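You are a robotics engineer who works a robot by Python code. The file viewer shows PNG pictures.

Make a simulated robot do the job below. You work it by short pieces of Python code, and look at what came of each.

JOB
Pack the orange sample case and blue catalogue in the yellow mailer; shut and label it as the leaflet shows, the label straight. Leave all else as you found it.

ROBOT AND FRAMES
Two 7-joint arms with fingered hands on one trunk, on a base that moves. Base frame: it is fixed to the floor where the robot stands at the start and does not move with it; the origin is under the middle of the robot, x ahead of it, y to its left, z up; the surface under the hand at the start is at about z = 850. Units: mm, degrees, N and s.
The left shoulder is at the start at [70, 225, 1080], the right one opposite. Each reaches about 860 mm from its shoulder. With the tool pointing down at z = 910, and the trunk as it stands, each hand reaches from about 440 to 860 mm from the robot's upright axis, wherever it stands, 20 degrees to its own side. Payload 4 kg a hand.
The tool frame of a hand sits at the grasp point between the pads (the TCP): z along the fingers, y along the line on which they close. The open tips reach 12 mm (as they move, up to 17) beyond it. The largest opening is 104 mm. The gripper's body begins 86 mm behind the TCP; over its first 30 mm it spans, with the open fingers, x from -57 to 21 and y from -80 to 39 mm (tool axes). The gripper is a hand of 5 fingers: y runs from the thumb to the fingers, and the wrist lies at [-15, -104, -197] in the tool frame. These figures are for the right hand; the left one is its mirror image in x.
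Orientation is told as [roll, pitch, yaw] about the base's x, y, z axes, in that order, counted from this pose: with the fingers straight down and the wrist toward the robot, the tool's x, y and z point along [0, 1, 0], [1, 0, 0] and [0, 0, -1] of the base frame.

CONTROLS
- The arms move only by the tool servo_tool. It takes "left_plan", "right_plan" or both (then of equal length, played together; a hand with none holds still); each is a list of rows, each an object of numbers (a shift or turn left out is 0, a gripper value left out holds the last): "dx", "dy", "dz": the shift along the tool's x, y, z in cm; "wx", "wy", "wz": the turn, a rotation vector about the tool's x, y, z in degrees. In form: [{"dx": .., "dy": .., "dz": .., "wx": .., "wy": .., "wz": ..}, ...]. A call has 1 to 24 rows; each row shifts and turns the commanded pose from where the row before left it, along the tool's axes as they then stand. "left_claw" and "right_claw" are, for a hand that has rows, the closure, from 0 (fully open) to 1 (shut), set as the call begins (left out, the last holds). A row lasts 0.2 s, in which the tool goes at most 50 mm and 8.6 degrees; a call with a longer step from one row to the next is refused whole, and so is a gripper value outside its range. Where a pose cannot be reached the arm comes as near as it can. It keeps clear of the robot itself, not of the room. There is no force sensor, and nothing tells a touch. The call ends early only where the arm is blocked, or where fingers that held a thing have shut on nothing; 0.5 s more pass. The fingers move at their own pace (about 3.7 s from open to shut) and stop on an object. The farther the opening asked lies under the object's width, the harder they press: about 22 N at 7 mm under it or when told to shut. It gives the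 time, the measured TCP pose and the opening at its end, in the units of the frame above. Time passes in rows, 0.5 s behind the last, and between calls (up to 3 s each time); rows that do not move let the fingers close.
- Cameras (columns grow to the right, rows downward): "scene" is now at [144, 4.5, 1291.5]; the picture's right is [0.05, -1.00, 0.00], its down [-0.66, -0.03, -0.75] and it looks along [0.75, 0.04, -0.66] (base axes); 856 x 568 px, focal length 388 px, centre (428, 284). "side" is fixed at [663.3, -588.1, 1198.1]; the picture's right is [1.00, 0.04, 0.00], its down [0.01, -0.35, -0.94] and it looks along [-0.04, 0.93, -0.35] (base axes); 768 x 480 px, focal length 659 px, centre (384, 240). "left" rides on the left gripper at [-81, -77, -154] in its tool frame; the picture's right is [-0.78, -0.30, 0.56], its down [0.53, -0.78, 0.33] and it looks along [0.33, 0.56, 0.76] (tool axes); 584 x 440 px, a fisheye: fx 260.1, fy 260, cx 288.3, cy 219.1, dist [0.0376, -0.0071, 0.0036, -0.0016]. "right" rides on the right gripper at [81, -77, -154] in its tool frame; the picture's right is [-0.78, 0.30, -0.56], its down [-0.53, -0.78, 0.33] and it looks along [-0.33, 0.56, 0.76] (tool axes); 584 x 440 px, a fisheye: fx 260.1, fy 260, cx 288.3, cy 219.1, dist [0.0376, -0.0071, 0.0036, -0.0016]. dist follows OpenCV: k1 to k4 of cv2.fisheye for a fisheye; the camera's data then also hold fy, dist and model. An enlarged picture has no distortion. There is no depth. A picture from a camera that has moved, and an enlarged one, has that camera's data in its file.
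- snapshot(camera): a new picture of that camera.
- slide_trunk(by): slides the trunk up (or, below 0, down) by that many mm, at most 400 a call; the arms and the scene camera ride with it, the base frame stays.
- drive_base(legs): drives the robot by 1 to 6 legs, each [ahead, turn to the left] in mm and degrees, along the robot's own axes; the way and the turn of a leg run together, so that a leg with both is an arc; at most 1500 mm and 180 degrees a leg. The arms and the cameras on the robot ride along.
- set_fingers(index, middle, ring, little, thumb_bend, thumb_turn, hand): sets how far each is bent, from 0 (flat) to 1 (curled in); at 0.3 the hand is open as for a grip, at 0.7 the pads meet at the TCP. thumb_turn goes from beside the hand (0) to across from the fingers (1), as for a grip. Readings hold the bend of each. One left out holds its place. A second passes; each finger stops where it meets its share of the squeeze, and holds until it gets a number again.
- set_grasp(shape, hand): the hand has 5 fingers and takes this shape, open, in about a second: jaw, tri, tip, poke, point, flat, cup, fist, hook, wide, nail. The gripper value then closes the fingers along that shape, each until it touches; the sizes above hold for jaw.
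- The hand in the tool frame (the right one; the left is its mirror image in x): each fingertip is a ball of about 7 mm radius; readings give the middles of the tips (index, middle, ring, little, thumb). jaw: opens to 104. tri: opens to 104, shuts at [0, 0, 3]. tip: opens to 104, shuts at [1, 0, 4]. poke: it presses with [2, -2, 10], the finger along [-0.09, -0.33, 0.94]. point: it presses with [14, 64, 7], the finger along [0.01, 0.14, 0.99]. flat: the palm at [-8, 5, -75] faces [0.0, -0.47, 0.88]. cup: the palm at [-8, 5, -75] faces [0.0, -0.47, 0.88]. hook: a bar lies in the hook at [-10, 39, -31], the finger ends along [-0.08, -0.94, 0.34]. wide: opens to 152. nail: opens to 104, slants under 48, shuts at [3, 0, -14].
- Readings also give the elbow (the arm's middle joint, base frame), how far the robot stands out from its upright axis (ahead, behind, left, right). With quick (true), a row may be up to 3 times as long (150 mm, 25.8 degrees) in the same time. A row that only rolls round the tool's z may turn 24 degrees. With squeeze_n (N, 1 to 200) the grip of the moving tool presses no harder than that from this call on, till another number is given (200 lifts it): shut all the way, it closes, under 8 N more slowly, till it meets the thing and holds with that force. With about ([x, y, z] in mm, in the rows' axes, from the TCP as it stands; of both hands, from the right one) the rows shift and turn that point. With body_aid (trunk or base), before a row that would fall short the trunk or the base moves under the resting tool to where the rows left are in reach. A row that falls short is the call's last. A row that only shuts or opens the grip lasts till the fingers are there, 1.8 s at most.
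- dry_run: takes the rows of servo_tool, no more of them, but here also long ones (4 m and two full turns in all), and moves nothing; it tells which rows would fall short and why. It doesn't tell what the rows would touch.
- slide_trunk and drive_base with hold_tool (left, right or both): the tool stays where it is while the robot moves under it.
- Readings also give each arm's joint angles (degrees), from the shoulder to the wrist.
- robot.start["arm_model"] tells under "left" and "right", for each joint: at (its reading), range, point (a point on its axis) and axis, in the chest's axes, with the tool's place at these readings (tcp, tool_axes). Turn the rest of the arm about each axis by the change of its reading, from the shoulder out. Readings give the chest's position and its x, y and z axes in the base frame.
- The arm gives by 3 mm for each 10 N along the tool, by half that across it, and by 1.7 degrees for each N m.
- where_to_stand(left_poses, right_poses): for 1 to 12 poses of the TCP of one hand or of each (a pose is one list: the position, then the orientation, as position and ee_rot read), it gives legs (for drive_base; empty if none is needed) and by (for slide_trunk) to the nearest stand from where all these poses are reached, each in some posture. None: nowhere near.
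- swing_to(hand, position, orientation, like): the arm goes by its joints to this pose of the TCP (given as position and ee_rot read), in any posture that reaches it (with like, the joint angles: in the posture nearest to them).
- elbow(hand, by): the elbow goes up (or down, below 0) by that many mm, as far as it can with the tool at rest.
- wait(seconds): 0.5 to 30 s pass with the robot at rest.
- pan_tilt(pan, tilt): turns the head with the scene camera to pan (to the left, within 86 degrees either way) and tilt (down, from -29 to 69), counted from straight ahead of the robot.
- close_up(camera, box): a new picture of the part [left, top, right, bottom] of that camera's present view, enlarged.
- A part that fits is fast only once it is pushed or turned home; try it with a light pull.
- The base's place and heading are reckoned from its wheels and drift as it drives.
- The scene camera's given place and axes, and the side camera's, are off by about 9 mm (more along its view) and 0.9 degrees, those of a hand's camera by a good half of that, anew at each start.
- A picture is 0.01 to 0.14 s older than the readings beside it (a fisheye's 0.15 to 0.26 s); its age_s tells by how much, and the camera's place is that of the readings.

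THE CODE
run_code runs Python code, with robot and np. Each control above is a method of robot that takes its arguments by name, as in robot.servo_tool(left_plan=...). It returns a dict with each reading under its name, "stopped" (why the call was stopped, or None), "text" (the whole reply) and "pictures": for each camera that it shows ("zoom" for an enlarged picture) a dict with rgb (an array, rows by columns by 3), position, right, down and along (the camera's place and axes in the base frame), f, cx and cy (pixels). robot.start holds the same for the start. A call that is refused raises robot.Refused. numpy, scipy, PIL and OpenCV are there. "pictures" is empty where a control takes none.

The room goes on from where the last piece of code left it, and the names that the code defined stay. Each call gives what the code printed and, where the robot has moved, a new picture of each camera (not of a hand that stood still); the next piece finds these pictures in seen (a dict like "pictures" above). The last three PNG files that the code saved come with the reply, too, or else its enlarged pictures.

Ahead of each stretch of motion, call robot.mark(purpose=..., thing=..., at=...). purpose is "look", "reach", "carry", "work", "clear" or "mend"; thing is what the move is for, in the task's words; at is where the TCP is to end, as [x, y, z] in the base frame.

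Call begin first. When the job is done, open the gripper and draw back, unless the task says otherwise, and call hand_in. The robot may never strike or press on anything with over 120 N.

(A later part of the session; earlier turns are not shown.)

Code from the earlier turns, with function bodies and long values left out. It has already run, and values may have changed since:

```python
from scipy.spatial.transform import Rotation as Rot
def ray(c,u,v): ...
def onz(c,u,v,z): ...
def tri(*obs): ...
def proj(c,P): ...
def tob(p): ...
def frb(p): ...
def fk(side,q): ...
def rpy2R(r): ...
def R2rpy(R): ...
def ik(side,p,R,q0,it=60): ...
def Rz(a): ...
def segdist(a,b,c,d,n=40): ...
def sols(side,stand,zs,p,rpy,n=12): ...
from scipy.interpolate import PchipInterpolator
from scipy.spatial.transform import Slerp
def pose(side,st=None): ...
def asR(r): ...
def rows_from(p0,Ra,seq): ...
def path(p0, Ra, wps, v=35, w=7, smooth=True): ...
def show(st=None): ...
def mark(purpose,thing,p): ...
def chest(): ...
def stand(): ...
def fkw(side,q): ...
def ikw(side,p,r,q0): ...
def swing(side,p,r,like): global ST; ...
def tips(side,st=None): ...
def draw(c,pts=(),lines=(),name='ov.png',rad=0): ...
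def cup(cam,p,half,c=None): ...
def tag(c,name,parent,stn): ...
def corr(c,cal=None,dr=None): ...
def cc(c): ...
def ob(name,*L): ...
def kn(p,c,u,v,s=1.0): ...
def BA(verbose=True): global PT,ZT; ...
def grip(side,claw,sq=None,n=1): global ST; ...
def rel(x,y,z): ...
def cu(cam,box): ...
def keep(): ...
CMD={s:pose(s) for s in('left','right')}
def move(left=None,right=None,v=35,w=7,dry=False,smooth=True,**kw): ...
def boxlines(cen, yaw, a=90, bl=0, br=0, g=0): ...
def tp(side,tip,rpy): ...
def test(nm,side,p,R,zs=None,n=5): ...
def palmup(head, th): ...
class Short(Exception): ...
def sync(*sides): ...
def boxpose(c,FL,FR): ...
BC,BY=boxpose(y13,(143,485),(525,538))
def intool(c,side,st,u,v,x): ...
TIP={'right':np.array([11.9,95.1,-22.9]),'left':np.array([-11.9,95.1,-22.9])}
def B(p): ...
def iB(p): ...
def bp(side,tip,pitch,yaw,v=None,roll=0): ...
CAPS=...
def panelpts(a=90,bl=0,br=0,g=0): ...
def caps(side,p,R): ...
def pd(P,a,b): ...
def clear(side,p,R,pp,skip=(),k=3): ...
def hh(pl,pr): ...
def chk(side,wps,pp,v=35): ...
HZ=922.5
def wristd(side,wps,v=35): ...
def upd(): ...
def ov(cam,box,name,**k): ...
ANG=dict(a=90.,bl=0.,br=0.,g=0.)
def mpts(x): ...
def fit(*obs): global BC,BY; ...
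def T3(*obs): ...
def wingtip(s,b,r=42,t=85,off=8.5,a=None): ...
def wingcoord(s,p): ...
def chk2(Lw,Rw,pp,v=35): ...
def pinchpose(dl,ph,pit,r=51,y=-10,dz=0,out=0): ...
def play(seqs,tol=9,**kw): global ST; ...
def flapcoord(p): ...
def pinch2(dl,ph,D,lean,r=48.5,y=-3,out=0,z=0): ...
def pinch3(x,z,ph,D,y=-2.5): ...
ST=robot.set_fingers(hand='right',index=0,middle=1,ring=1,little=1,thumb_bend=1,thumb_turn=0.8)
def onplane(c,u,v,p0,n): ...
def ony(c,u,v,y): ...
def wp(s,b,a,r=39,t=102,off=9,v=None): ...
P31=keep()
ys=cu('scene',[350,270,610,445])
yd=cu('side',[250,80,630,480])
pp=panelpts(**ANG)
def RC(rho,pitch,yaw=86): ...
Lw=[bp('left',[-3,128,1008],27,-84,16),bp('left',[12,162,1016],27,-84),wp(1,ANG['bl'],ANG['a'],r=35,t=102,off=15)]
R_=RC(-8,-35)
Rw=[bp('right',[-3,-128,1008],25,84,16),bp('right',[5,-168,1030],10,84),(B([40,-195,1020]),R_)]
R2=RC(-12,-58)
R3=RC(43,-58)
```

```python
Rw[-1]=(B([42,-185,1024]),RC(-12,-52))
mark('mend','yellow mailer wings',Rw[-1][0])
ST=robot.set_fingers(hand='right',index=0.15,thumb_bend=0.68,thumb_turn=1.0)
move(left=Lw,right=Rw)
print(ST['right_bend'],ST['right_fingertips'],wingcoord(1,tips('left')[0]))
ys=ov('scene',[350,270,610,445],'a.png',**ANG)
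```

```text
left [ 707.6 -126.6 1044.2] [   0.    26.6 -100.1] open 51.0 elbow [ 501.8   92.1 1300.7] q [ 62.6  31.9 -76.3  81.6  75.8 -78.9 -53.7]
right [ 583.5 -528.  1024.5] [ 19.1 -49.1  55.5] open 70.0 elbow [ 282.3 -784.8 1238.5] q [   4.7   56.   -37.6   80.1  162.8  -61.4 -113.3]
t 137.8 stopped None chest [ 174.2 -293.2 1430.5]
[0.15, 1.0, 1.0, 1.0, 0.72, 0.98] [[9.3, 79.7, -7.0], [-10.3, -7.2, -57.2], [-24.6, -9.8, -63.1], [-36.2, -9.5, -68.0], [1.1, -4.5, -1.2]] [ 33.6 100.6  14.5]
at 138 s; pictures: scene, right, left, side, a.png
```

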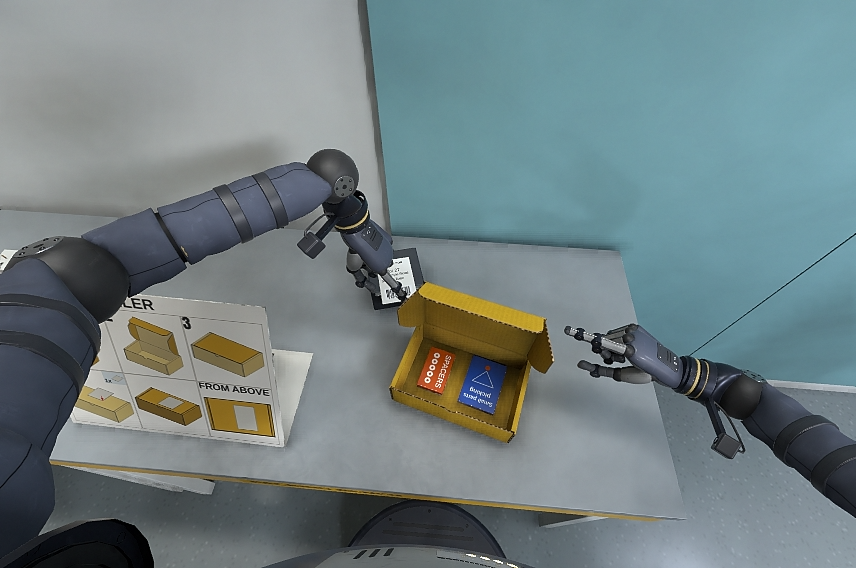

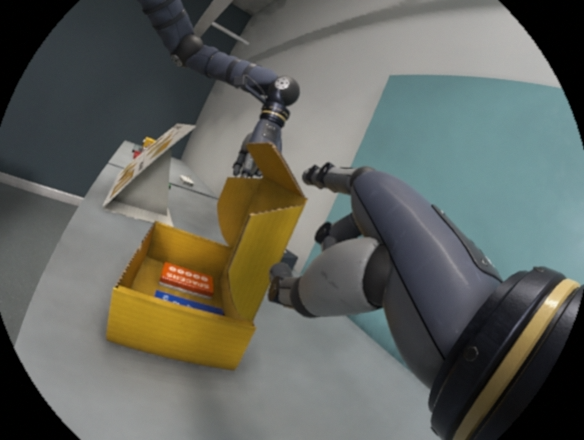

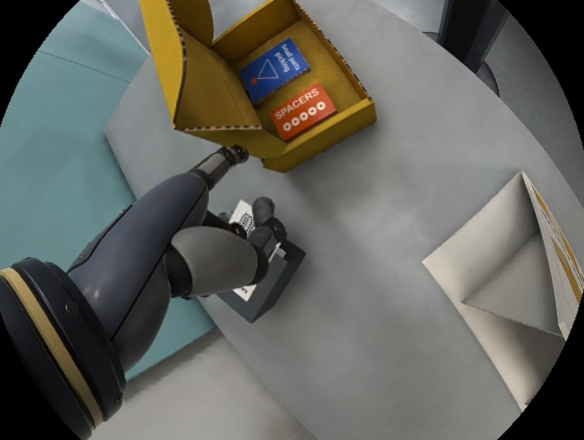

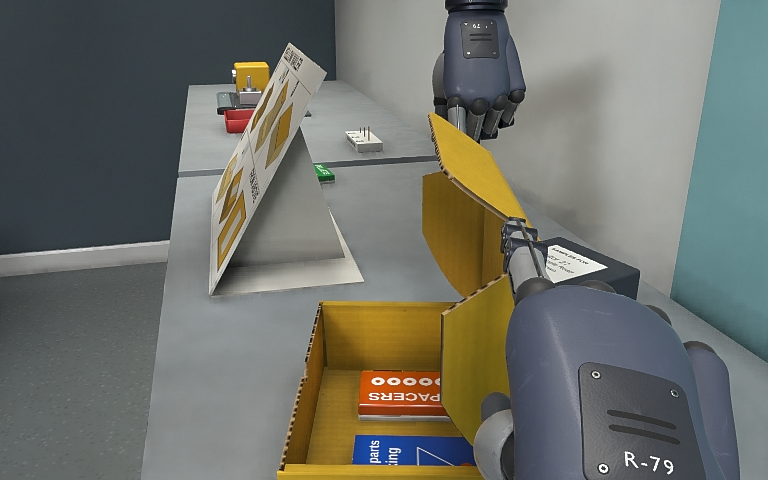

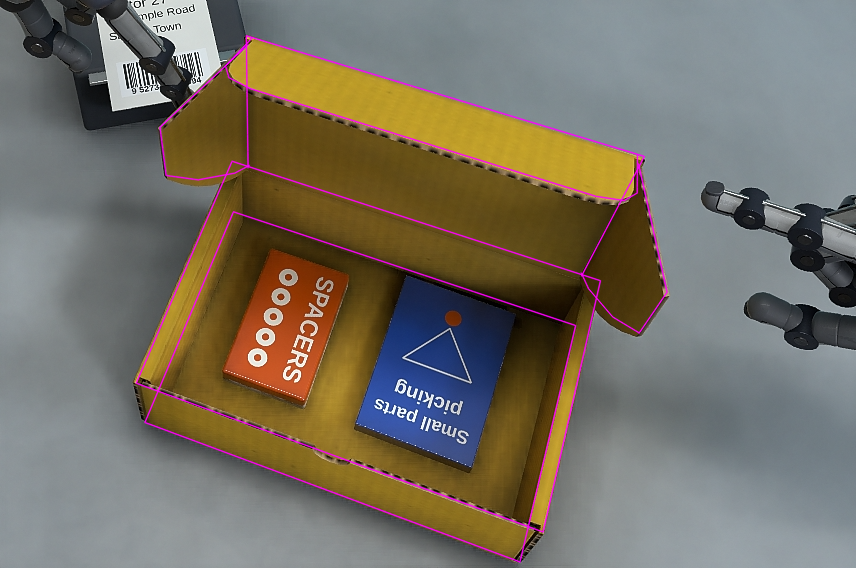

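```python
P32=keep();upd()
def lidfr(a):
    a=np.radians(a);return np.array([-np.cos(a),0,np.sin(a)]),np.array([-np.sin(a),0,-np.cos(a)])
def flappt(a,g,s,y=0,off=8.5):
    e,n=lidfr(a);g=np.radians(g);return np.array([76,y,HZ])+e*(149+s*np.cos(g)+off*np.sin(g))+n*(s*np.sin(g)-off*np.cos(g))
from scipy.optimize import brentq
def corner(b,a,g=54,s=39,off=8.5,r=35,woff=9.5,pitch=-55,v=9,TH_=None):
    F=np.array(ST['right_fingertips']);I=F[0];Tm=F[4] if TH_ is None else TH_;e,n=lidfr(a);pi=flappt(a,g,s,0,off);wt=wingtip(-1,b,r=r,t=100,off=woff,a=a)
    f=lambda rho:(pi+Rz(-BY)@RC(rho,pitch)@(Tm-I)-wt)@n
    rho=brentq(f,90-a-60,90-a+40);R=RC(rho,pitch);th=pi+Rz(-BY)@R@(Tm-I);th[1]=wt[1]
    return B(th)-R@Tm,R,v
CAPS0=dict(CAPS)
CAPSC=dict(CAPS0,idx=((11,32,-75),(10,58,-44),9.5),tip=((10,62,-38),(9.3,79.7,-7),7),th1=((3,-31,-92),(2,-33,-42),16),th2=((2,-33,-42),(1,-22,-15),11),th3=((1,-22,-15),(1,-7,1),8))
def clearC(*a,**k):
    global CAPS
    CAPS=CAPSC;r=clear(*a,**k);CAPS=CAPS0;return r
THX=np.array([.5,-7,1.])
for b,a,off,woff in[(61,89.5,14,15),(61,89.5,14,9.5),(80,87,12,9.5),(100,83,9,9.5),(101,70,7,9.5),(101,55,7,9.5),(100,42,7,9.5),(98,34,7,9.5)]:
    w=corner(b,a,off=off,woff=woff,TH_=THX);print(b,a,iB(w[0]+w[1]@THX),iB(w[0]+w[1]@TIP['right']),clearC('right',*w[:2],panelpts(a=a,bl=b,br=b,g=54),k=5),'cam z',round((w[0]+w[1]@[88,-89,-170])[2]))
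```

```text
61 89.5 [  51.7 -136.6 1029.7] [  51.1  -92.9 1105.5] [(6.8, 'th3', 'wr'), (7.2, 'tip', 'flap'), (21.9, 'th2', 'wr'), (25.4, 'idx', 'flap'), (26.1, 'mid', 'wr')] cam z 1067
61 89.5 [  49.1 -131.8 1029.7] [  51.1  -88.1 1105.5] [(1.3, 'th3', 'wr'), (7.2, 'tip', 'flap'), (16.3, 'th2', 'wr'), (21.2, 'idx', 'flap'), (21.6, 'mid', 'wr')] cam z 1071
80 87 [  37.7 -121.9 1026.9] [  42.   -78.2 1102.6] [(1.5, 'th3', 'wr'), (5.0, 'tip', 'flap'), (12.1, 'idx', 'flap'), (17.1, 'mid', 'wr'), (19.4, 'th2', 'wr')] cam z 1071
100 83 [  27.5 -109.8 1021.3] [  28.1  -66.1 1097.2] [(1.7, 'th3', 'wr'), (2.1, 'idx', 'flap'), (2.2, 'tip', 'flap'), (10.1, 'mid', 'wr'), (10.4, 'ring', 'lid')] cam z 1061
101 70 [   7.  -109.1 1006.2] [ -10.5  -65.5 1080. ] [(-0.0, 'idx', 'flap'), (0.1, 'tip', 'flap'), (1.6, 'th3', 'wr'), (9.3, 'mid', 'wr'), (9.9, 'ring', 'lid')] cam z 1021
101 55 [ -12.3 -109.1  985.5] [ -48.3  -65.5 1052.2] [(-0.0, 'idx', 'flap'), (0.1, 'tip', 'flap'), (1.6, 'th3', 'wr'), (9.3, 'mid', 'wr'), (9.9, 'ring', 'lid')] cam z 973
100 42 [ -24.2 -109.8  964.1] [ -74.3  -66.1 1020.9] [(0.2, 'tip', 'flap'), (0.3, 'idx', 'flap'), (1.6, 'th3', 'wr'), (9.7, 'mid', 'wr'), (10.5, 'ring', 'lid')] cam z 928
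98 34 [ -28.9 -111.   949.8] [-86.6 -67.4 999.1] [(0.2, 'tip', 'flap'), (0.9, 'idx', 'flap'), (1.5, 'th3', 'wr'), (10.3, 'mid', 'wr'), (11.7, 'ring', 'lid')] cam z 900
at 138 s; pictures: none, as the robot has not moved
```

```python
SEQ=[(61,89.5,14,15,22),(61,89.5,14,9.5,8),(80,87,12,9.5,8),(100,83,9,9.5,8),(103,76,7,9.5,9),(103,68,7,9.5,9)]
Rw=[corner(b,a,off=o,woff=wo,TH_=THX,pitch=-51,v=v) for b,a,o,wo,v in SEQ]
Lw=[wp(1,b,a,r=35,t=102,off=wo-1) for b,a,o,wo,v in SEQ]
def together(Lw,Rw,ns,**kw):
    # both hands pass their waypoints at the same rows
    T=np.r_[0,np.cumsum(ns)];seq={}
    for s,W in(('left',Lw),('right',Rw)):
        if W is None:continue
        P=np.array([CMD[s][0]]+[w[0] for w in W]);Rs=[CMD[s][1]]+[asR(w[1]) for w in W];f=PchipInterpolator(T,P);sl=Slerp(T,Rot.from_matrix(Rs))
        seq[s]=[(f(t),sl(t).as_matrix()) for t in range(1,T[-1]+1)]
    play(seq,**kw)
mark('work','yellow mailer lid',Rw[-1][0])
together(Lw,Rw,[3,1,2,2,2,2])
print(ST['right_fingertips'][0],ST['right_fingertips'][4]);print(iB(tips('left')[0]),iB(tips('right')[[0,4]]))
ys=ov('scene',[350,270,610,445],'a.png',a=68,g=54,bl=102,br=102);yd=ov('side',[250,80,630,480],'b.png',a=68,g=54,bl=102,br=102)
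```

```text
left [ 651.7 -140.1 1026.4] [   0.2   26.6 -100.1] open 51.7 elbow [ 484.2  110.  1286.6] q [ 58.3  35.5 -78.1  93.4  71.4 -76.9 -45.1]
right [ 566.  -439.4 1013. ] [-16.7 -50.2  83.4] open 93.0 elbow [ 221.1 -719.  1169. ] q [  -9.7   39.1  -18.4   92.5  136.5  -54.9 -122.6]
t 140.8 stopped None chest [ 172.9 -293.4 1431.9]
[8.5, 84.2, -11.9] [-0.7, -23.1, 0.5]
[  -0.7  107.3 1005.4] [[ -15.8  -60.7 1083.4]
 [   6.2 -119.5  995.1]]
at 142 s; pictures: scene, right, left, side, a.png, b.png
```

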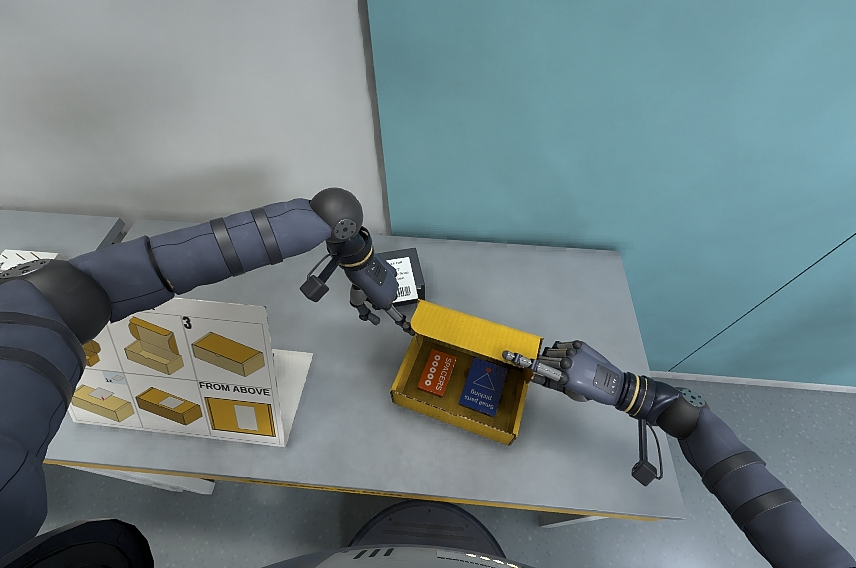

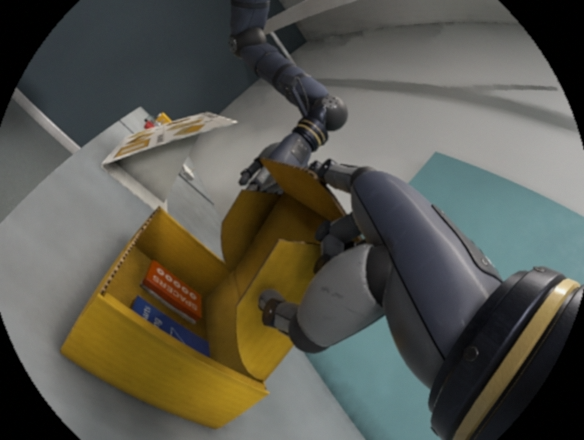

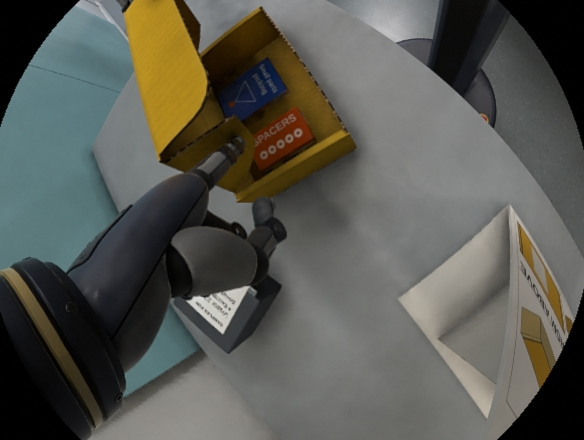

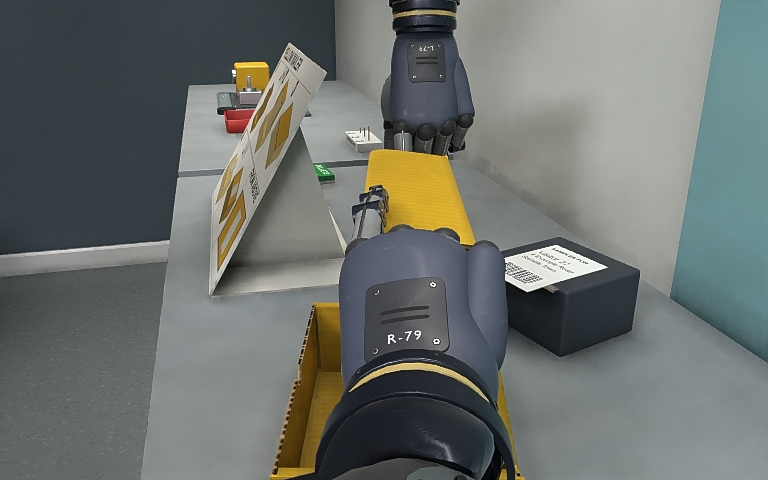

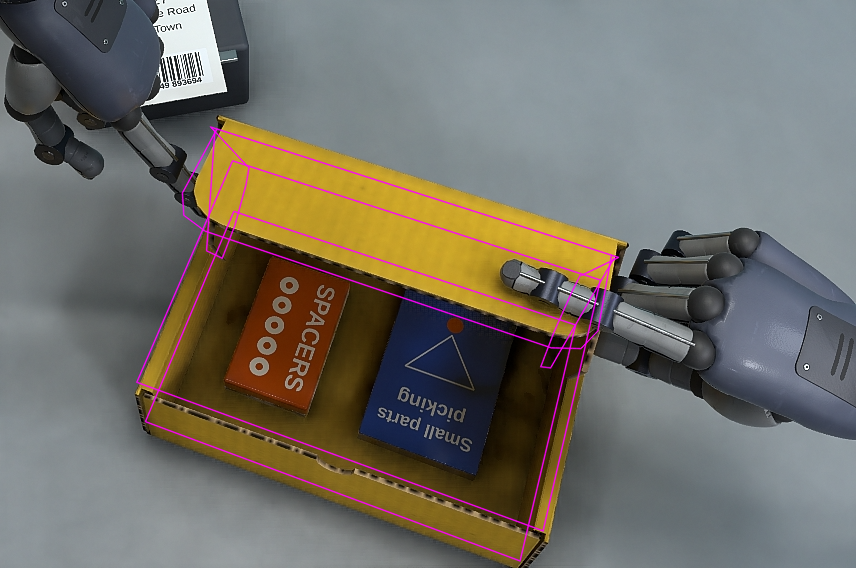

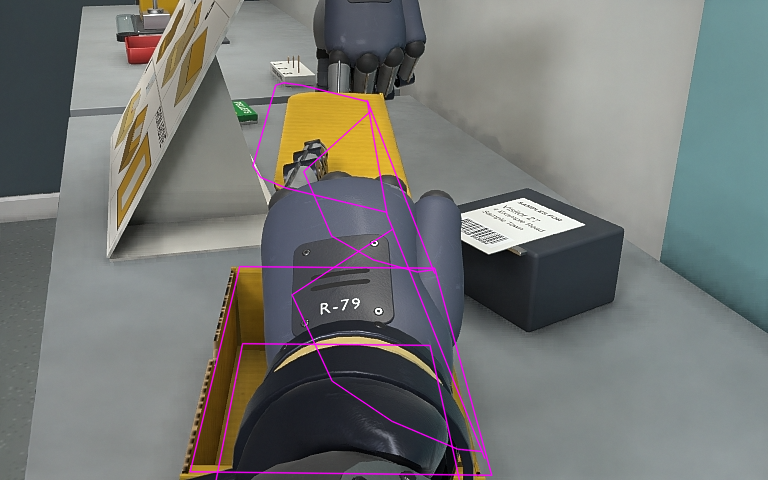

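```python
P33=keep()
ys=cu('scene',[350,280,610,455]);yl=cu('left',[120,0,370,220]);yr=cu('right',[60,150,350,440])
```

```text
at 143 s; pictures: 243_zoom.png, 244_zoom.png, 245_zoom.png
```

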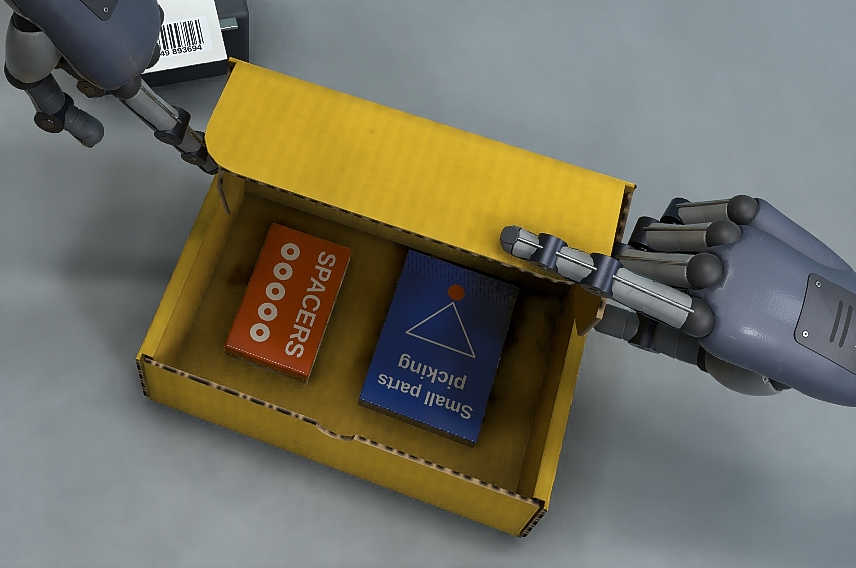

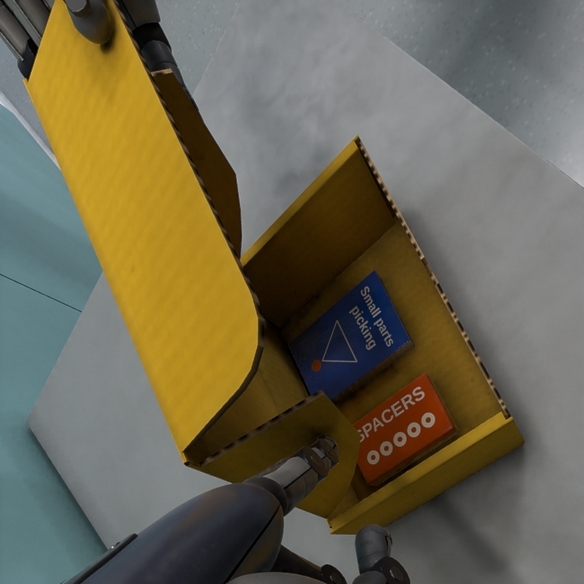

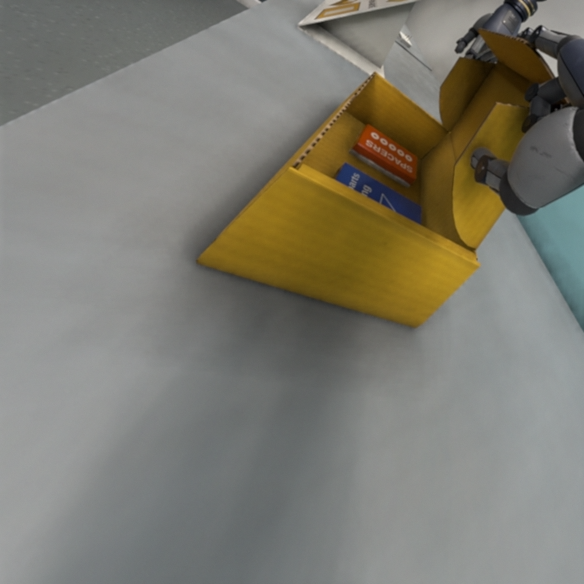

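```python
import re
def livetips(s):
    t=robot.dry_run(**{s+'_plan':[{}]})['text'];return tob(np.array(eval(re.search(r'\[\[.*\]\]',t).group(0))))
ANG.update(a=73,g=62,bl=100,br=92)
fit((ys,dict(FL=(136,357),FR=(549,505),lidL=(231,58),lidR=(636,186),wLm=(229,213),wRm=(580,336),fL=(231,172))),(yl,dict(FL=(513,418),FR=(357,136),lidL=(186,463),wLt=(321,392),wLm=(360,433),wRt=(171,70),wRm=(236,175))),(P33['right'],dict(wRt=(280,239),wRm=(236,306),FR=(99,294),BR=(268,390))))
print(wingcoord(1,tips('left')[0]),wingcoord(-1,tips('right')[4]),flapcoord(tips('right')[0]))
print(iB(livetips('right'))[[0,4]],iB(tips('right'))[[0,4]])
```

```text
box [ 587.3 -338.7] -15.7 {'a': 76.7, 'bl': 102.4, 'br': 89.9, 'g': 69.0}
[('FL', 1.0), ('FR', 2.0), ('lidL', 2.9), ('lidR', 2.0), ('wLm', 0.7), ('wRm', 3.8), ('fL', 4.6), ('FL', 1.1), ('FR', 2.8), ('lidL', 1.9), ('wLt', 0.7), ('wLm', 1.5), ('wRt', 1.4), ('wRm', 2.4), ('wRt', 1.4), ('wRm', 2.9), ('FR', 1.2), ('BR', 2.3)]
[50.1 97.4 14.4] [47.7 85.8 10.5] [ 55.5 -58.2   8.5]
[[ -10.4  -57.7 1081. ]
 [   6.  -118.9  994. ]] [[ -12.1  -58.2 1083.4]
 [   9.9 -117.   995.1]]
at 143 s; pictures: scene, side
```

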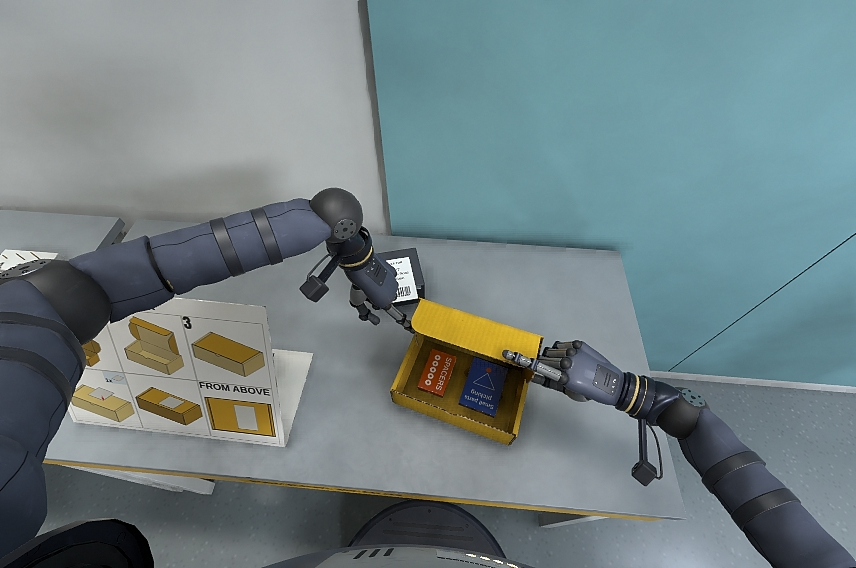

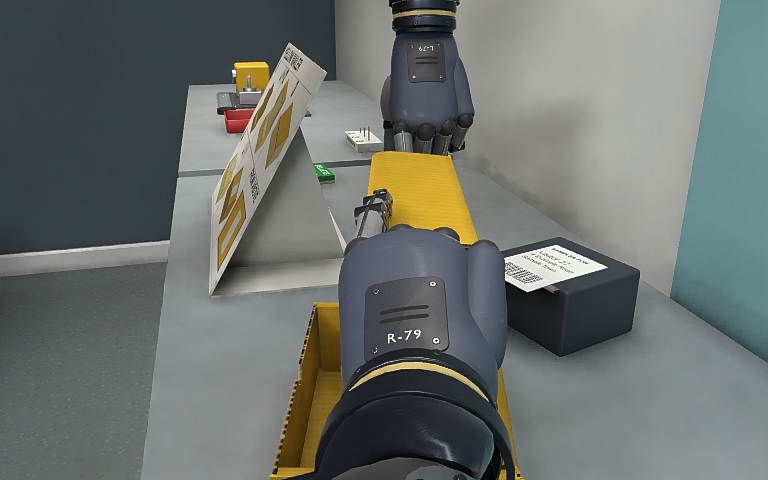

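```python
ST=robot.set_fingers(hand='right',thumb_bend=0.77)
print(ST['right_bend'],ST['right_fingertips'][0],ST['right_fingertips'][4],wingcoord(-1,tips('right')[4]),flapcoord(tips('right')[0]))
def cmdtip(s,i=0): return iB(CMD[s][0]+CMD[s][1]@np.array(ST[s+'_fingertips'][i]))
def corner2(a,g,s,r,yi,pitch=-51,off=7):
    F=np.array(ST['right_fingertips']);I=F[0];Tm=F[4];e,n=lidfr(a);pi=flappt(a,g,s,yi,off)
    f=lambda rho:(pi+Rz(-BY)@RC(rho,pitch)@(Tm-I)-[76,0,HZ])@n-r
    rho=brentq(f,90-a-60,90-a+50);R=RC(rho,pitch);return B(pi)-R@I,R
def lw2(a,r,t,y):
    e,n=lidfr(a);return bp('left',np.array([76,y,HZ])+e*t+n*r,27,-84)
upd();yi=cmdtip('right')[1];yl_=cmdtip('left')[1];print(flapcoord(B(cmdtip('right'))),yl_)
Rw=[corner2(70,70,53,42,yi),corner2(62,71,51,38,yi),corner2(54,72,50,36,yi)]
Lw=[lw2(70,43,100,yl_),lw2(62,38,103,yl_+1),lw2(54,36,104,yl_+1)]
print([round((w[0]+w[1]@[88,-89,-170])[2]) for w in Rw+[corner2(35,74,50,36,yi)]])
together(Lw,Rw,[2,2,2])
print(ST['right_fingertips'][0],ST['right_fingertips'][4]);print(iB(tips('left')[0]),iB(tips('right')[[0,4]]))
k=dict(a=54,g=72,bl=102,br=100)
ys=ov('scene',[350,290,610,465],'a.png',**k);yl=ov('left',[150,0,380,220],'b.png',**k)
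```

```text
[0.11, 1.0, 1.0, 1.0, 0.6, 1.0] [9.9, 83.3, -12.0] [-0.2, -19.3, 3.1] [47.7 86.4  4.4] [ 56.1 -57.    6.9]
[ 57.4 -58.1   7.4] 118.09909670485877
[1006, 977, 949, 884]
left [ 627.4 -130.8 1009.4] [   0.2   26.5 -100. ] open 59.1 elbow [ 466.7  123.5 1281. ] q [ 55.5  38.4 -79.   98.   69.  -75.1 -43. ]
right [ 548.  -433.5  981.3] [-52.2 -39.4 109.4] open 87.0 elbow [ 187.4 -689.3 1152.3] q [ -15.3   32.   -13.7   89.4  132.1  -60.6 -154.1]
t 146.1 stopped None chest [ 172.8 -293.2 1431.6]
[9.9, 83.3, -12.0] [-9.3, -15.9, 3.0]
[-14.3 101.8 994.2] [[ -62.1  -58.  1033.8]
 [   3.5 -110.3  975.5]]
at 147 s; pictures: scene, right, left, side, a.png, b.png
```

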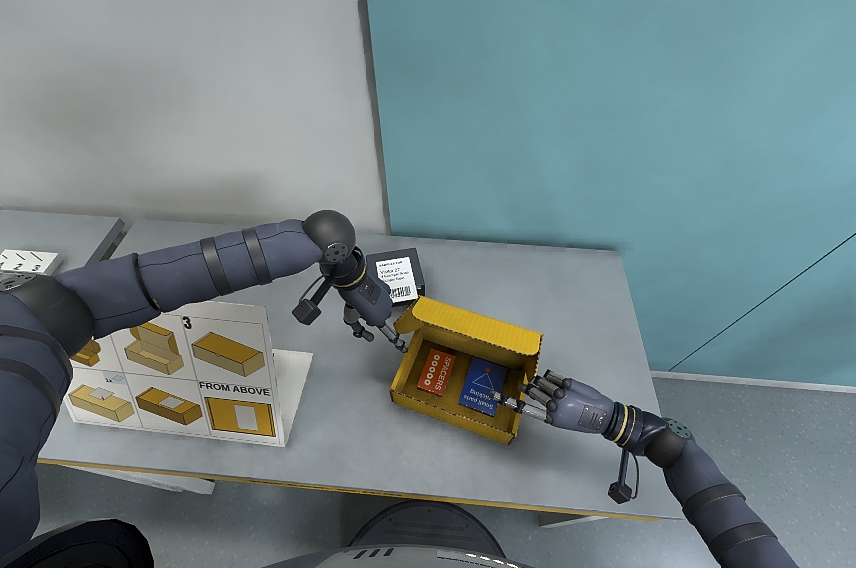

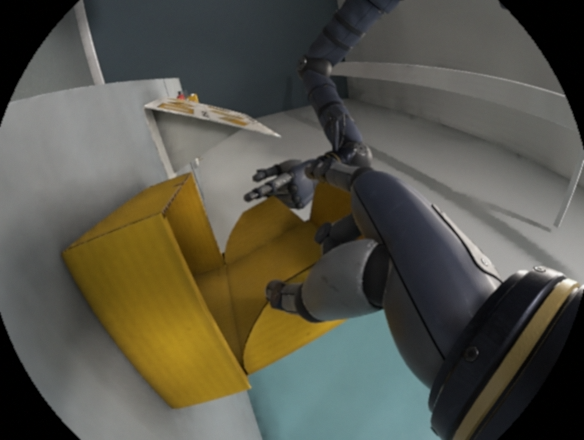

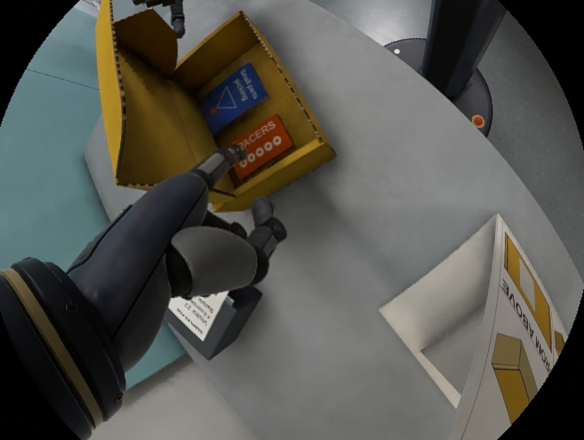

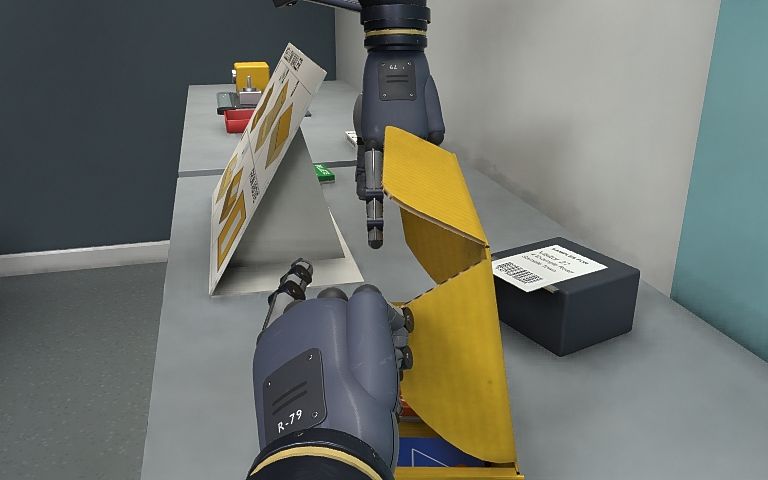

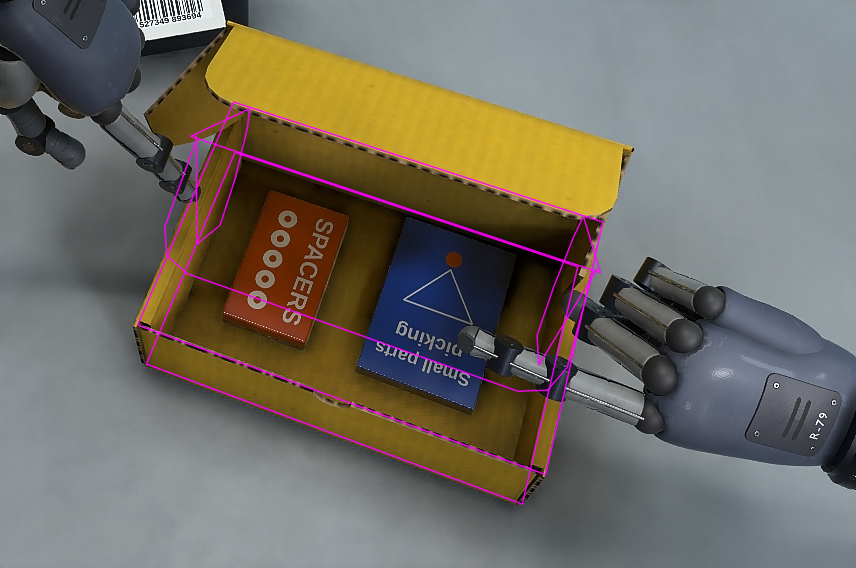

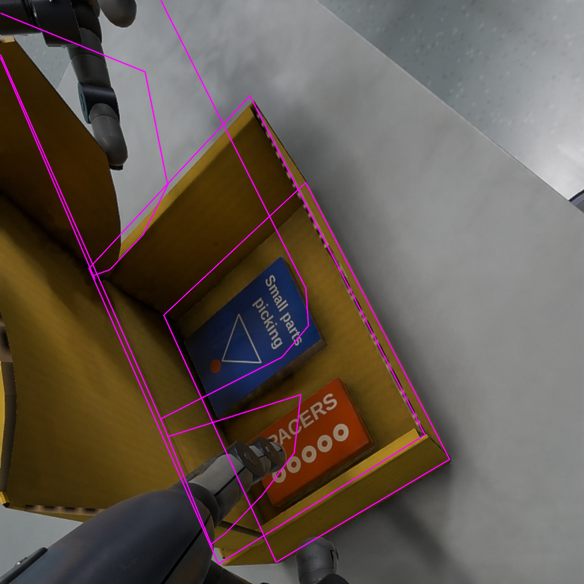

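```python
P34=keep()
print(ST['left_fingertips'][0],ST['right_bend'])
ANG.update(a=79,g=54,bl=60,br=95)
fit((ys,dict(FL=(133,324),FR=(545,476),lidL=(228,22),lidR=(635,150),wLt=(144,117))),(P34['side'],dict(lidR=(489,247))),(P34['left'],dict(lidL=(116,183),FL=(331,148),FR=(241,10))))
print(wingcoord(1,tips('left')[0]),wingcoord(-1,tips('right')[4]))
y=ov('scene',[350,280,610,455],'a.png',**ANG);sync()
```

```text
[-7.4, 104.2, -35.0] [0.12, 1.0, 1.0, 1.0, 0.66, 1.0]
box [ 586.6 -337.3] -15.49 {'a': 78.6, 'bl': 60.9, 'br': 95.0, 'g': 54.0}
[('FL', 1.8), ('FR', 1.0), ('lidL', 1.2), ('lidR', 1.6), ('wLt', 0.8), ('lidR', 3.5), ('lidL', 1.5), ('FL', 9.3), ('FR', 2.9)]
[ 60.9  87.9 -40.5] [59.2 66.2 10. ]
left cmd [ 626.8 -128.5 1007.9] was [ 626.4 -133.  1010.3] meas [ 627.4 -130.8 1009.4]
right cmd [ 546.8 -432.7  980.5] was [ 548.8 -433.6  981.5] meas [ 548.  -433.5  981.3]
at 147 s; pictures: scene, side, a.png
```

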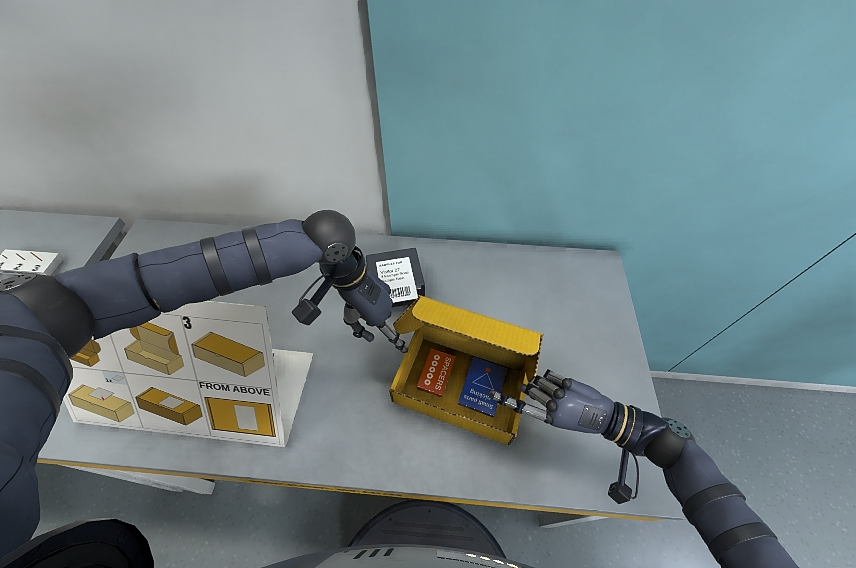

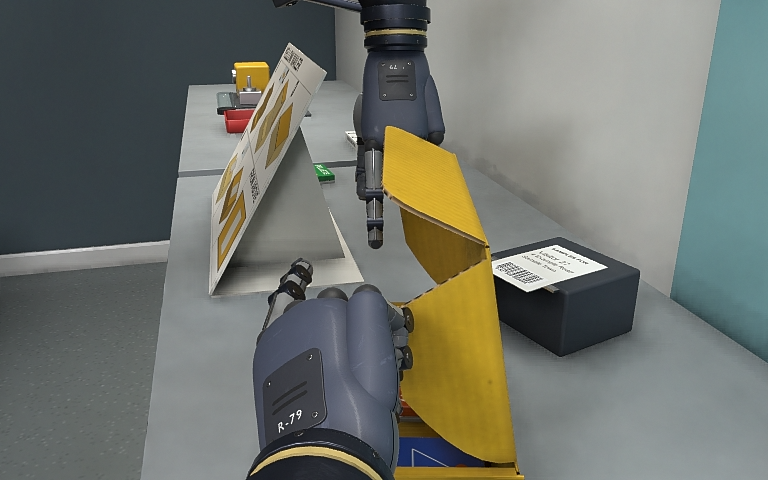

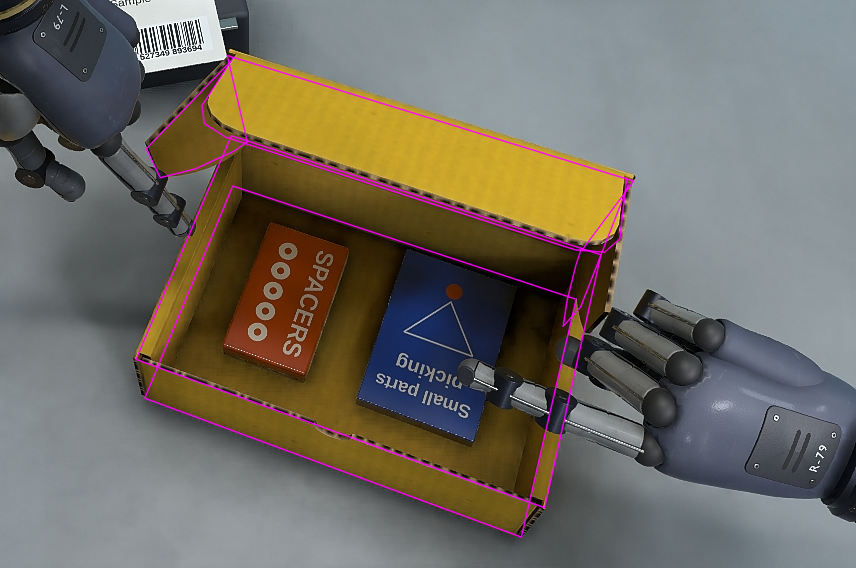

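```python
def sync(*sides):
    for s in sides or('left','right'):
        F=livetips(s);p,R=pose(s)
        if np.degrees(Rot.from_matrix(CMD[s][1].T@R).magnitude())<3:R=CMD[s][1]
        pc=np.median(F-np.array(ST[s+'_fingertips'])@R.T,axis=0);print(s,'cmd',pc,'was',CMD[s][0],'meas',p);CMD[s]=(pc,R)
sync();TIP['left']=np.array([-12,96,-25.]);ANG.update(a=80.5,br=61)
LP=20
def lw2(a,r,t,y):
    e,n=lidfr(a);return bp('left',np.array([76,y,HZ])+e*t+n*r,LP,-84)
Lw=[bp('left',[-16,150,1000],24,-84),bp('left',[2,165,1010],LP,-84),bp('left',wingtip(1,61,r=32,t=104,off=18,a=82),LP,-84)]
Rw=[(CMD['right'][0]+Rz(BY)@[-3,-45,6],None,20),(B([25,-185,1015]),RC(-22,-55,82))]
chk('left',Lw,panelpts(**ANG))
print([clear('left',*lw2(a,35,104,109),panelpts(a=a,bl=100,br=100,g=60)) for a in(55,33)])
move(left=Lw,right=Rw+[(B([25,-135,1020]),RC(-28,-55,82)),(B([20,-110,1018]),RC(-25,-55,82)),(B([-25,-110,955]),RC(20,-55,82))],dry=True)
```

```text
left cmd [ 627.3 -130.4 1008.9] was [ 626.8 -128.5 1007.9] meas [ 627.4 -130.8 1009.4]
right cmd [ 548.7 -433.7  982.5] was [ 546.8 -432.7  980.5] meas [ 548.  -433.5  981.3]
left 4 rows [(20.6, 'idx', 'wl'), (22.4, 'tip', 'wl'), (23.4, 'tip', 'wl'), (13.5, 'tip', 'wl')]
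[[(3.3, 'tip', 'wl'), (10.1, 'idx', 'wl'), (19.4, 'idx', 'lid')], [(3.4, 'tip', 'wl'), (9.3, 'idx', 'wl'), (14.4, 'idx', 'lid')]]
20 rows every row is in reach
left fingertips at the last pose, as now bent (base frame): [[698.0, -23.0, 1023.0], [709.0, 66.0, 1089.0], [725.0, 69.0, 1095.0], [737.0, 69.0, 1099.0], [685.0, 38.0, 1047.0]]
right fingertips at the last pose, as now bent (base frame): [[604.0, -231.0, 1024.0], [629.0, -323.0, 981.0], [642.0, -330.0, 987.0], [652.0, -334.0, 993.0], [633.0, -274.0, 938.0]]
at 147 s; pictures: scene, side
```

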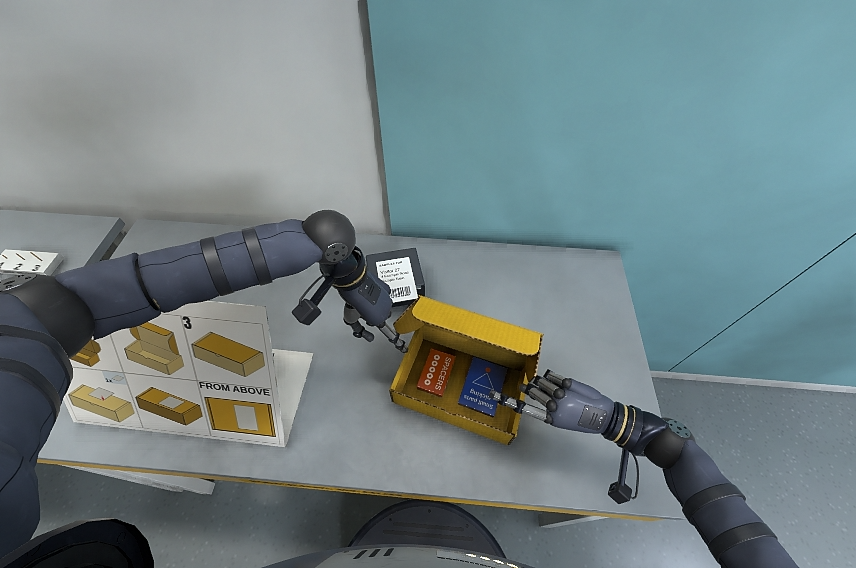

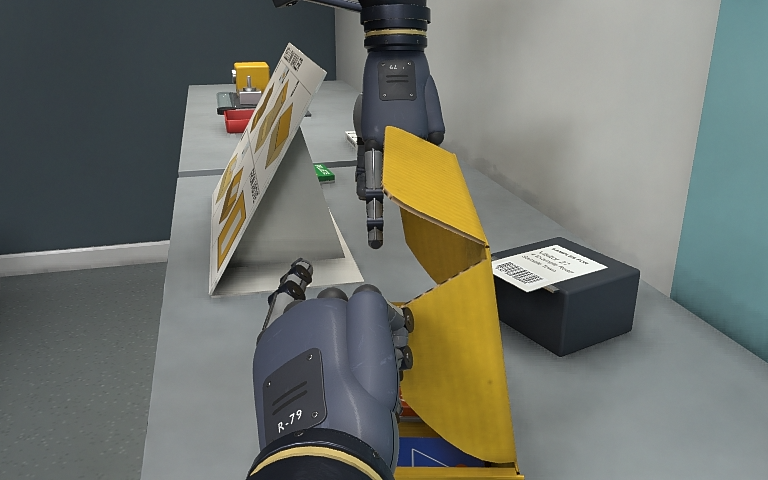

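```python
mark('mend','yellow mailer lid',Rw[-1][0])
move(left=Lw,right=Rw,right_claw=0.2)
print(ST['right_shape'],ST['right_bend'],ST['right_fingertips'],ST['left_fingertips'][0])
ys=ov('scene',[350,270,610,445],'a.png',**ANG)
```

```text
left [ 693.  -121.9 1032.6] [  0.4  20.  -99.6] open 51.2 elbow [ 484.7  110.9 1292.8] q [ 58.8  36.1 -73.7  84.1  79.8 -74.7 -57.1]
right [ 561.  -522.8 1013.7] [ 33.1 -46.1  41. ] open 83.1 elbow [ 218.9 -738.2 1186.8] q [-10.2  42.7 -11.4  82.2 142.2 -64.9 -93.2]
t 149.3 stopped None chest [ 173.3 -293.5 1432. ]
tri [0.38, 0.38, 0.95, 0.96, 0.37, 0.98] [[8.7, 48.7, 3.2], [-8.9, 47.9, 3.8], [-25.2, -6.8, -55.2], [-35.4, -8.1, -62.2], [-0.1, -50.3, 3.4]] [-12.5, 96.1, -23.5]
at 150 s; pictures: scene, right, left, side, a.png
```

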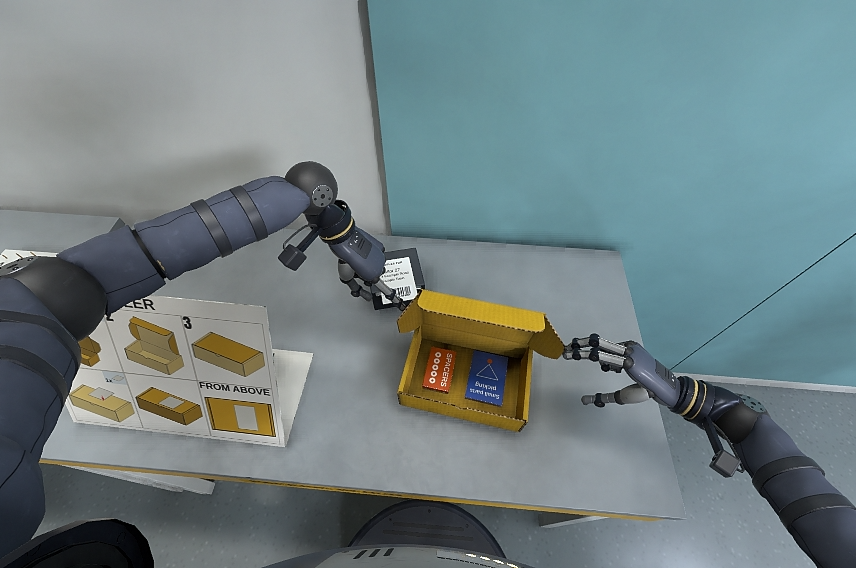

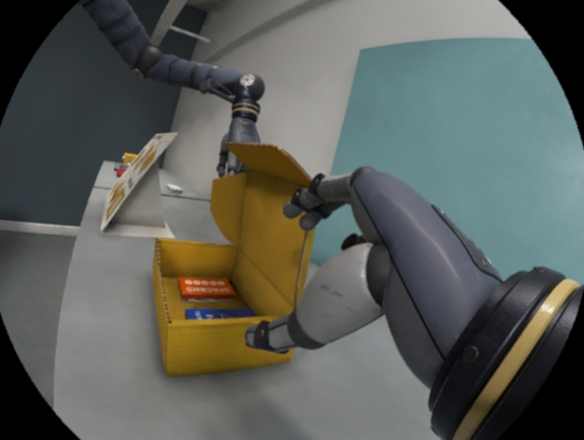

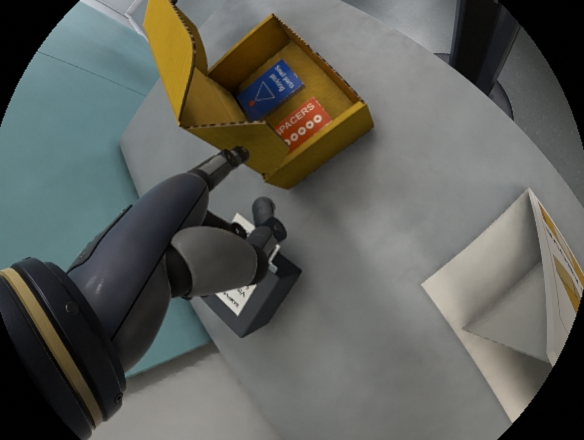

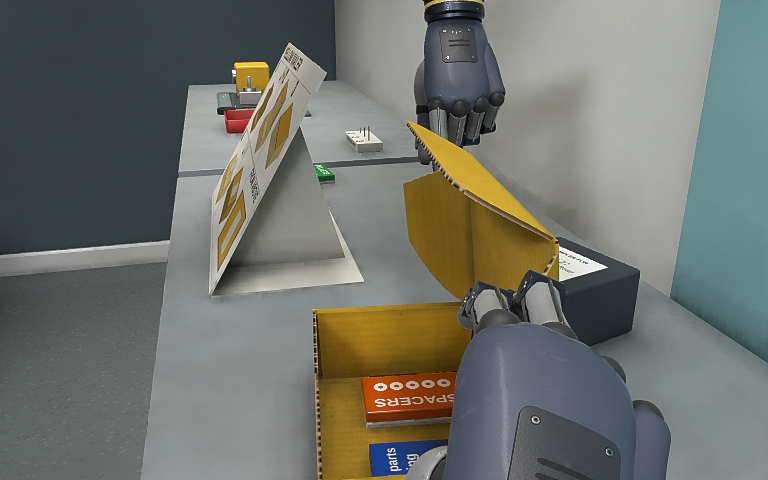

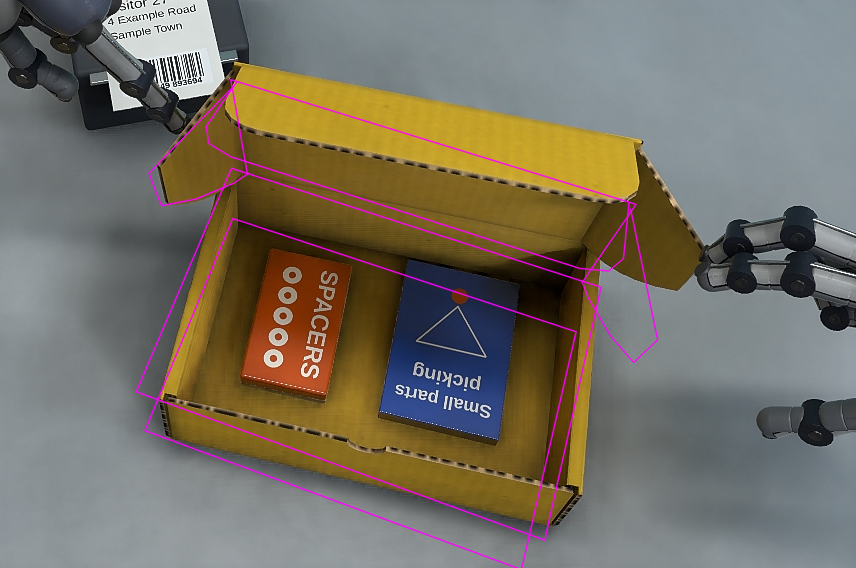

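```python
P35=keep()
ANG.update(a=88,br=42)
fit((ys,dict(FL=(160,395),FR=(581,493),lidL=(236,62),lidR=(643,141),wLt=(158,166),wRt=(706,254),fL=(243,127),fR=(607,202))),(P35['side'],dict(lidR=(557,241),FL=(313,309))),(P35['right'],dict(FRb=(168,376),BRb=(289,361),FR=(162,323))))
print(wingcoord(1,tips('left')[0]),[wingcoord(-1,p) for p in tips('right')[[0,1]]]);print(iB(tips('right')),iB(CMD['right'][0]))
```

```text
box [ 600.2 -345.7] -8.56 {'a': 83.8, 'bl': 60.9, 'br': 43.8, 'g': 54.0}
[('FL', 1.4), ('FR', 0.9), ('lidL', 1.2), ('lidR', 0.5), ('wLt', 1.3), ('wRt', 1.2), ('fL', 3.6), ('fR', 1.5), ('lidR', 0.4), ('FL', 0.7), ('FRb', 1.4), ('BRb', 0.7), ('FR', 6.6)]
[ 33.1 102.1  16.5] [array([ 73.2, 135.1, -12.8]), array([ 66.3, 125.8,   0.5])]
[[   1.7 -150.5 1050.2]
 [  17.  -154.7 1042.6]
 [   8.4 -235.6 1031.3]
 [  17.1 -244.4 1030.6]
 [ -35.  -204.7  975.4]] [ -12.2 -180.4 1015. ]
at 150 s; pictures: none, as the robot has not moved
```

```python
ST=robot.set_fingers(hand='right',index=0.24,middle=0.35,thumb_bend=0.71,thumb_turn=1.0)
FX=np.array([[9,68,-2],[-9,52,4],[0,0,0],[0,0,0],[0,-9,2.]])
def corner3(a,yth,r=31,tm=137,om=10,pitch=-55,yaw=82,F=None):
    # middle tip behind the lid at tm, om off its mid-plane; thumb r in front of the lid at y=yth
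    F=FX if F is None else F;e,n=lidfr(a);pm=np.array([76,0,HZ])+e*tm-n*om
    f=lambda rho:(pm+Rz(-BY)@RC(rho,pitch,yaw)@(F[4]-F[1])-[76,0,HZ])@n-r
    rho=brentq(f,90-a-75,90-a+30);R=RC(rho,pitch,yaw);th=pm+Rz(-BY)@R@(F[4]-F[1]);th[1]=yth
    return B(th)-R@F[4],R
def lidcoord(p,a=None):
    e,n=lidfr(ANG['a'] if a is None else a);q=iB(p)-[76,0,HZ];return np.stack([q@e,q@n,q[...,1]],-1)
w=corner3(ANG['a'],-108);T=FX[[0,1,4]]@w[1].T+w[0];print(lidcoord(T),flapcoord(T[0]))
w=corner3(ANG['a'],-168,tm=142,om=15)
Rw=[(CMD['right'][0]+Rz(BY)@[2,-14,14],None,12),w]
move(right=Rw)
print(ST['right_bend'],ST['right_fingertips']);print(lidcoord(tips('right')[[0,1,4]]))
ANG.update(br=58)
ys=ov('scene',[350,270,610,445],'a.png',**ANG)
```

```text
[[ 160.6   -6.5  -66.3]
 [ 137.   -10.   -73. ]
 [ 107.    31.  -108. ]] [  1.5 -66.3  13.3]
left [ 691.9 -120.  1033.2] [  0.4  19.8 -99.6] open 51.2 elbow [ 480.3  114.5 1289.3] q [ 58.8  36.2 -73.7  84.2  79.8 -74.6 -57.1]
right [ 612.6 -512.7 1044.1] [ 53.4 -32.7  34.3] open 58.3 elbow [ 298.9 -740.8 1193.3] q [  8.5  43.6 -22.9  72.9 139.3 -69.7 -66.6]
t 152.4 stopped None chest [ 172.4 -293.5 1430.9]
[0.24, 0.35, 0.95, 0.96, 0.74, 1.0] [[7.7, 67.0, -0.8], [-10.8, 53.1, 4.3], [-25.2, -6.8, -55.2], [-35.4, -8.1, -62.2], [-0.7, -5.8, 1.4]]
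[[ 162.7  -15.  -124.5]
 [ 140.   -15.7 -131. ]
 [ 121.2   29.3 -165.6]]
at 152 s; pictures: scene, right, side, a.png
```

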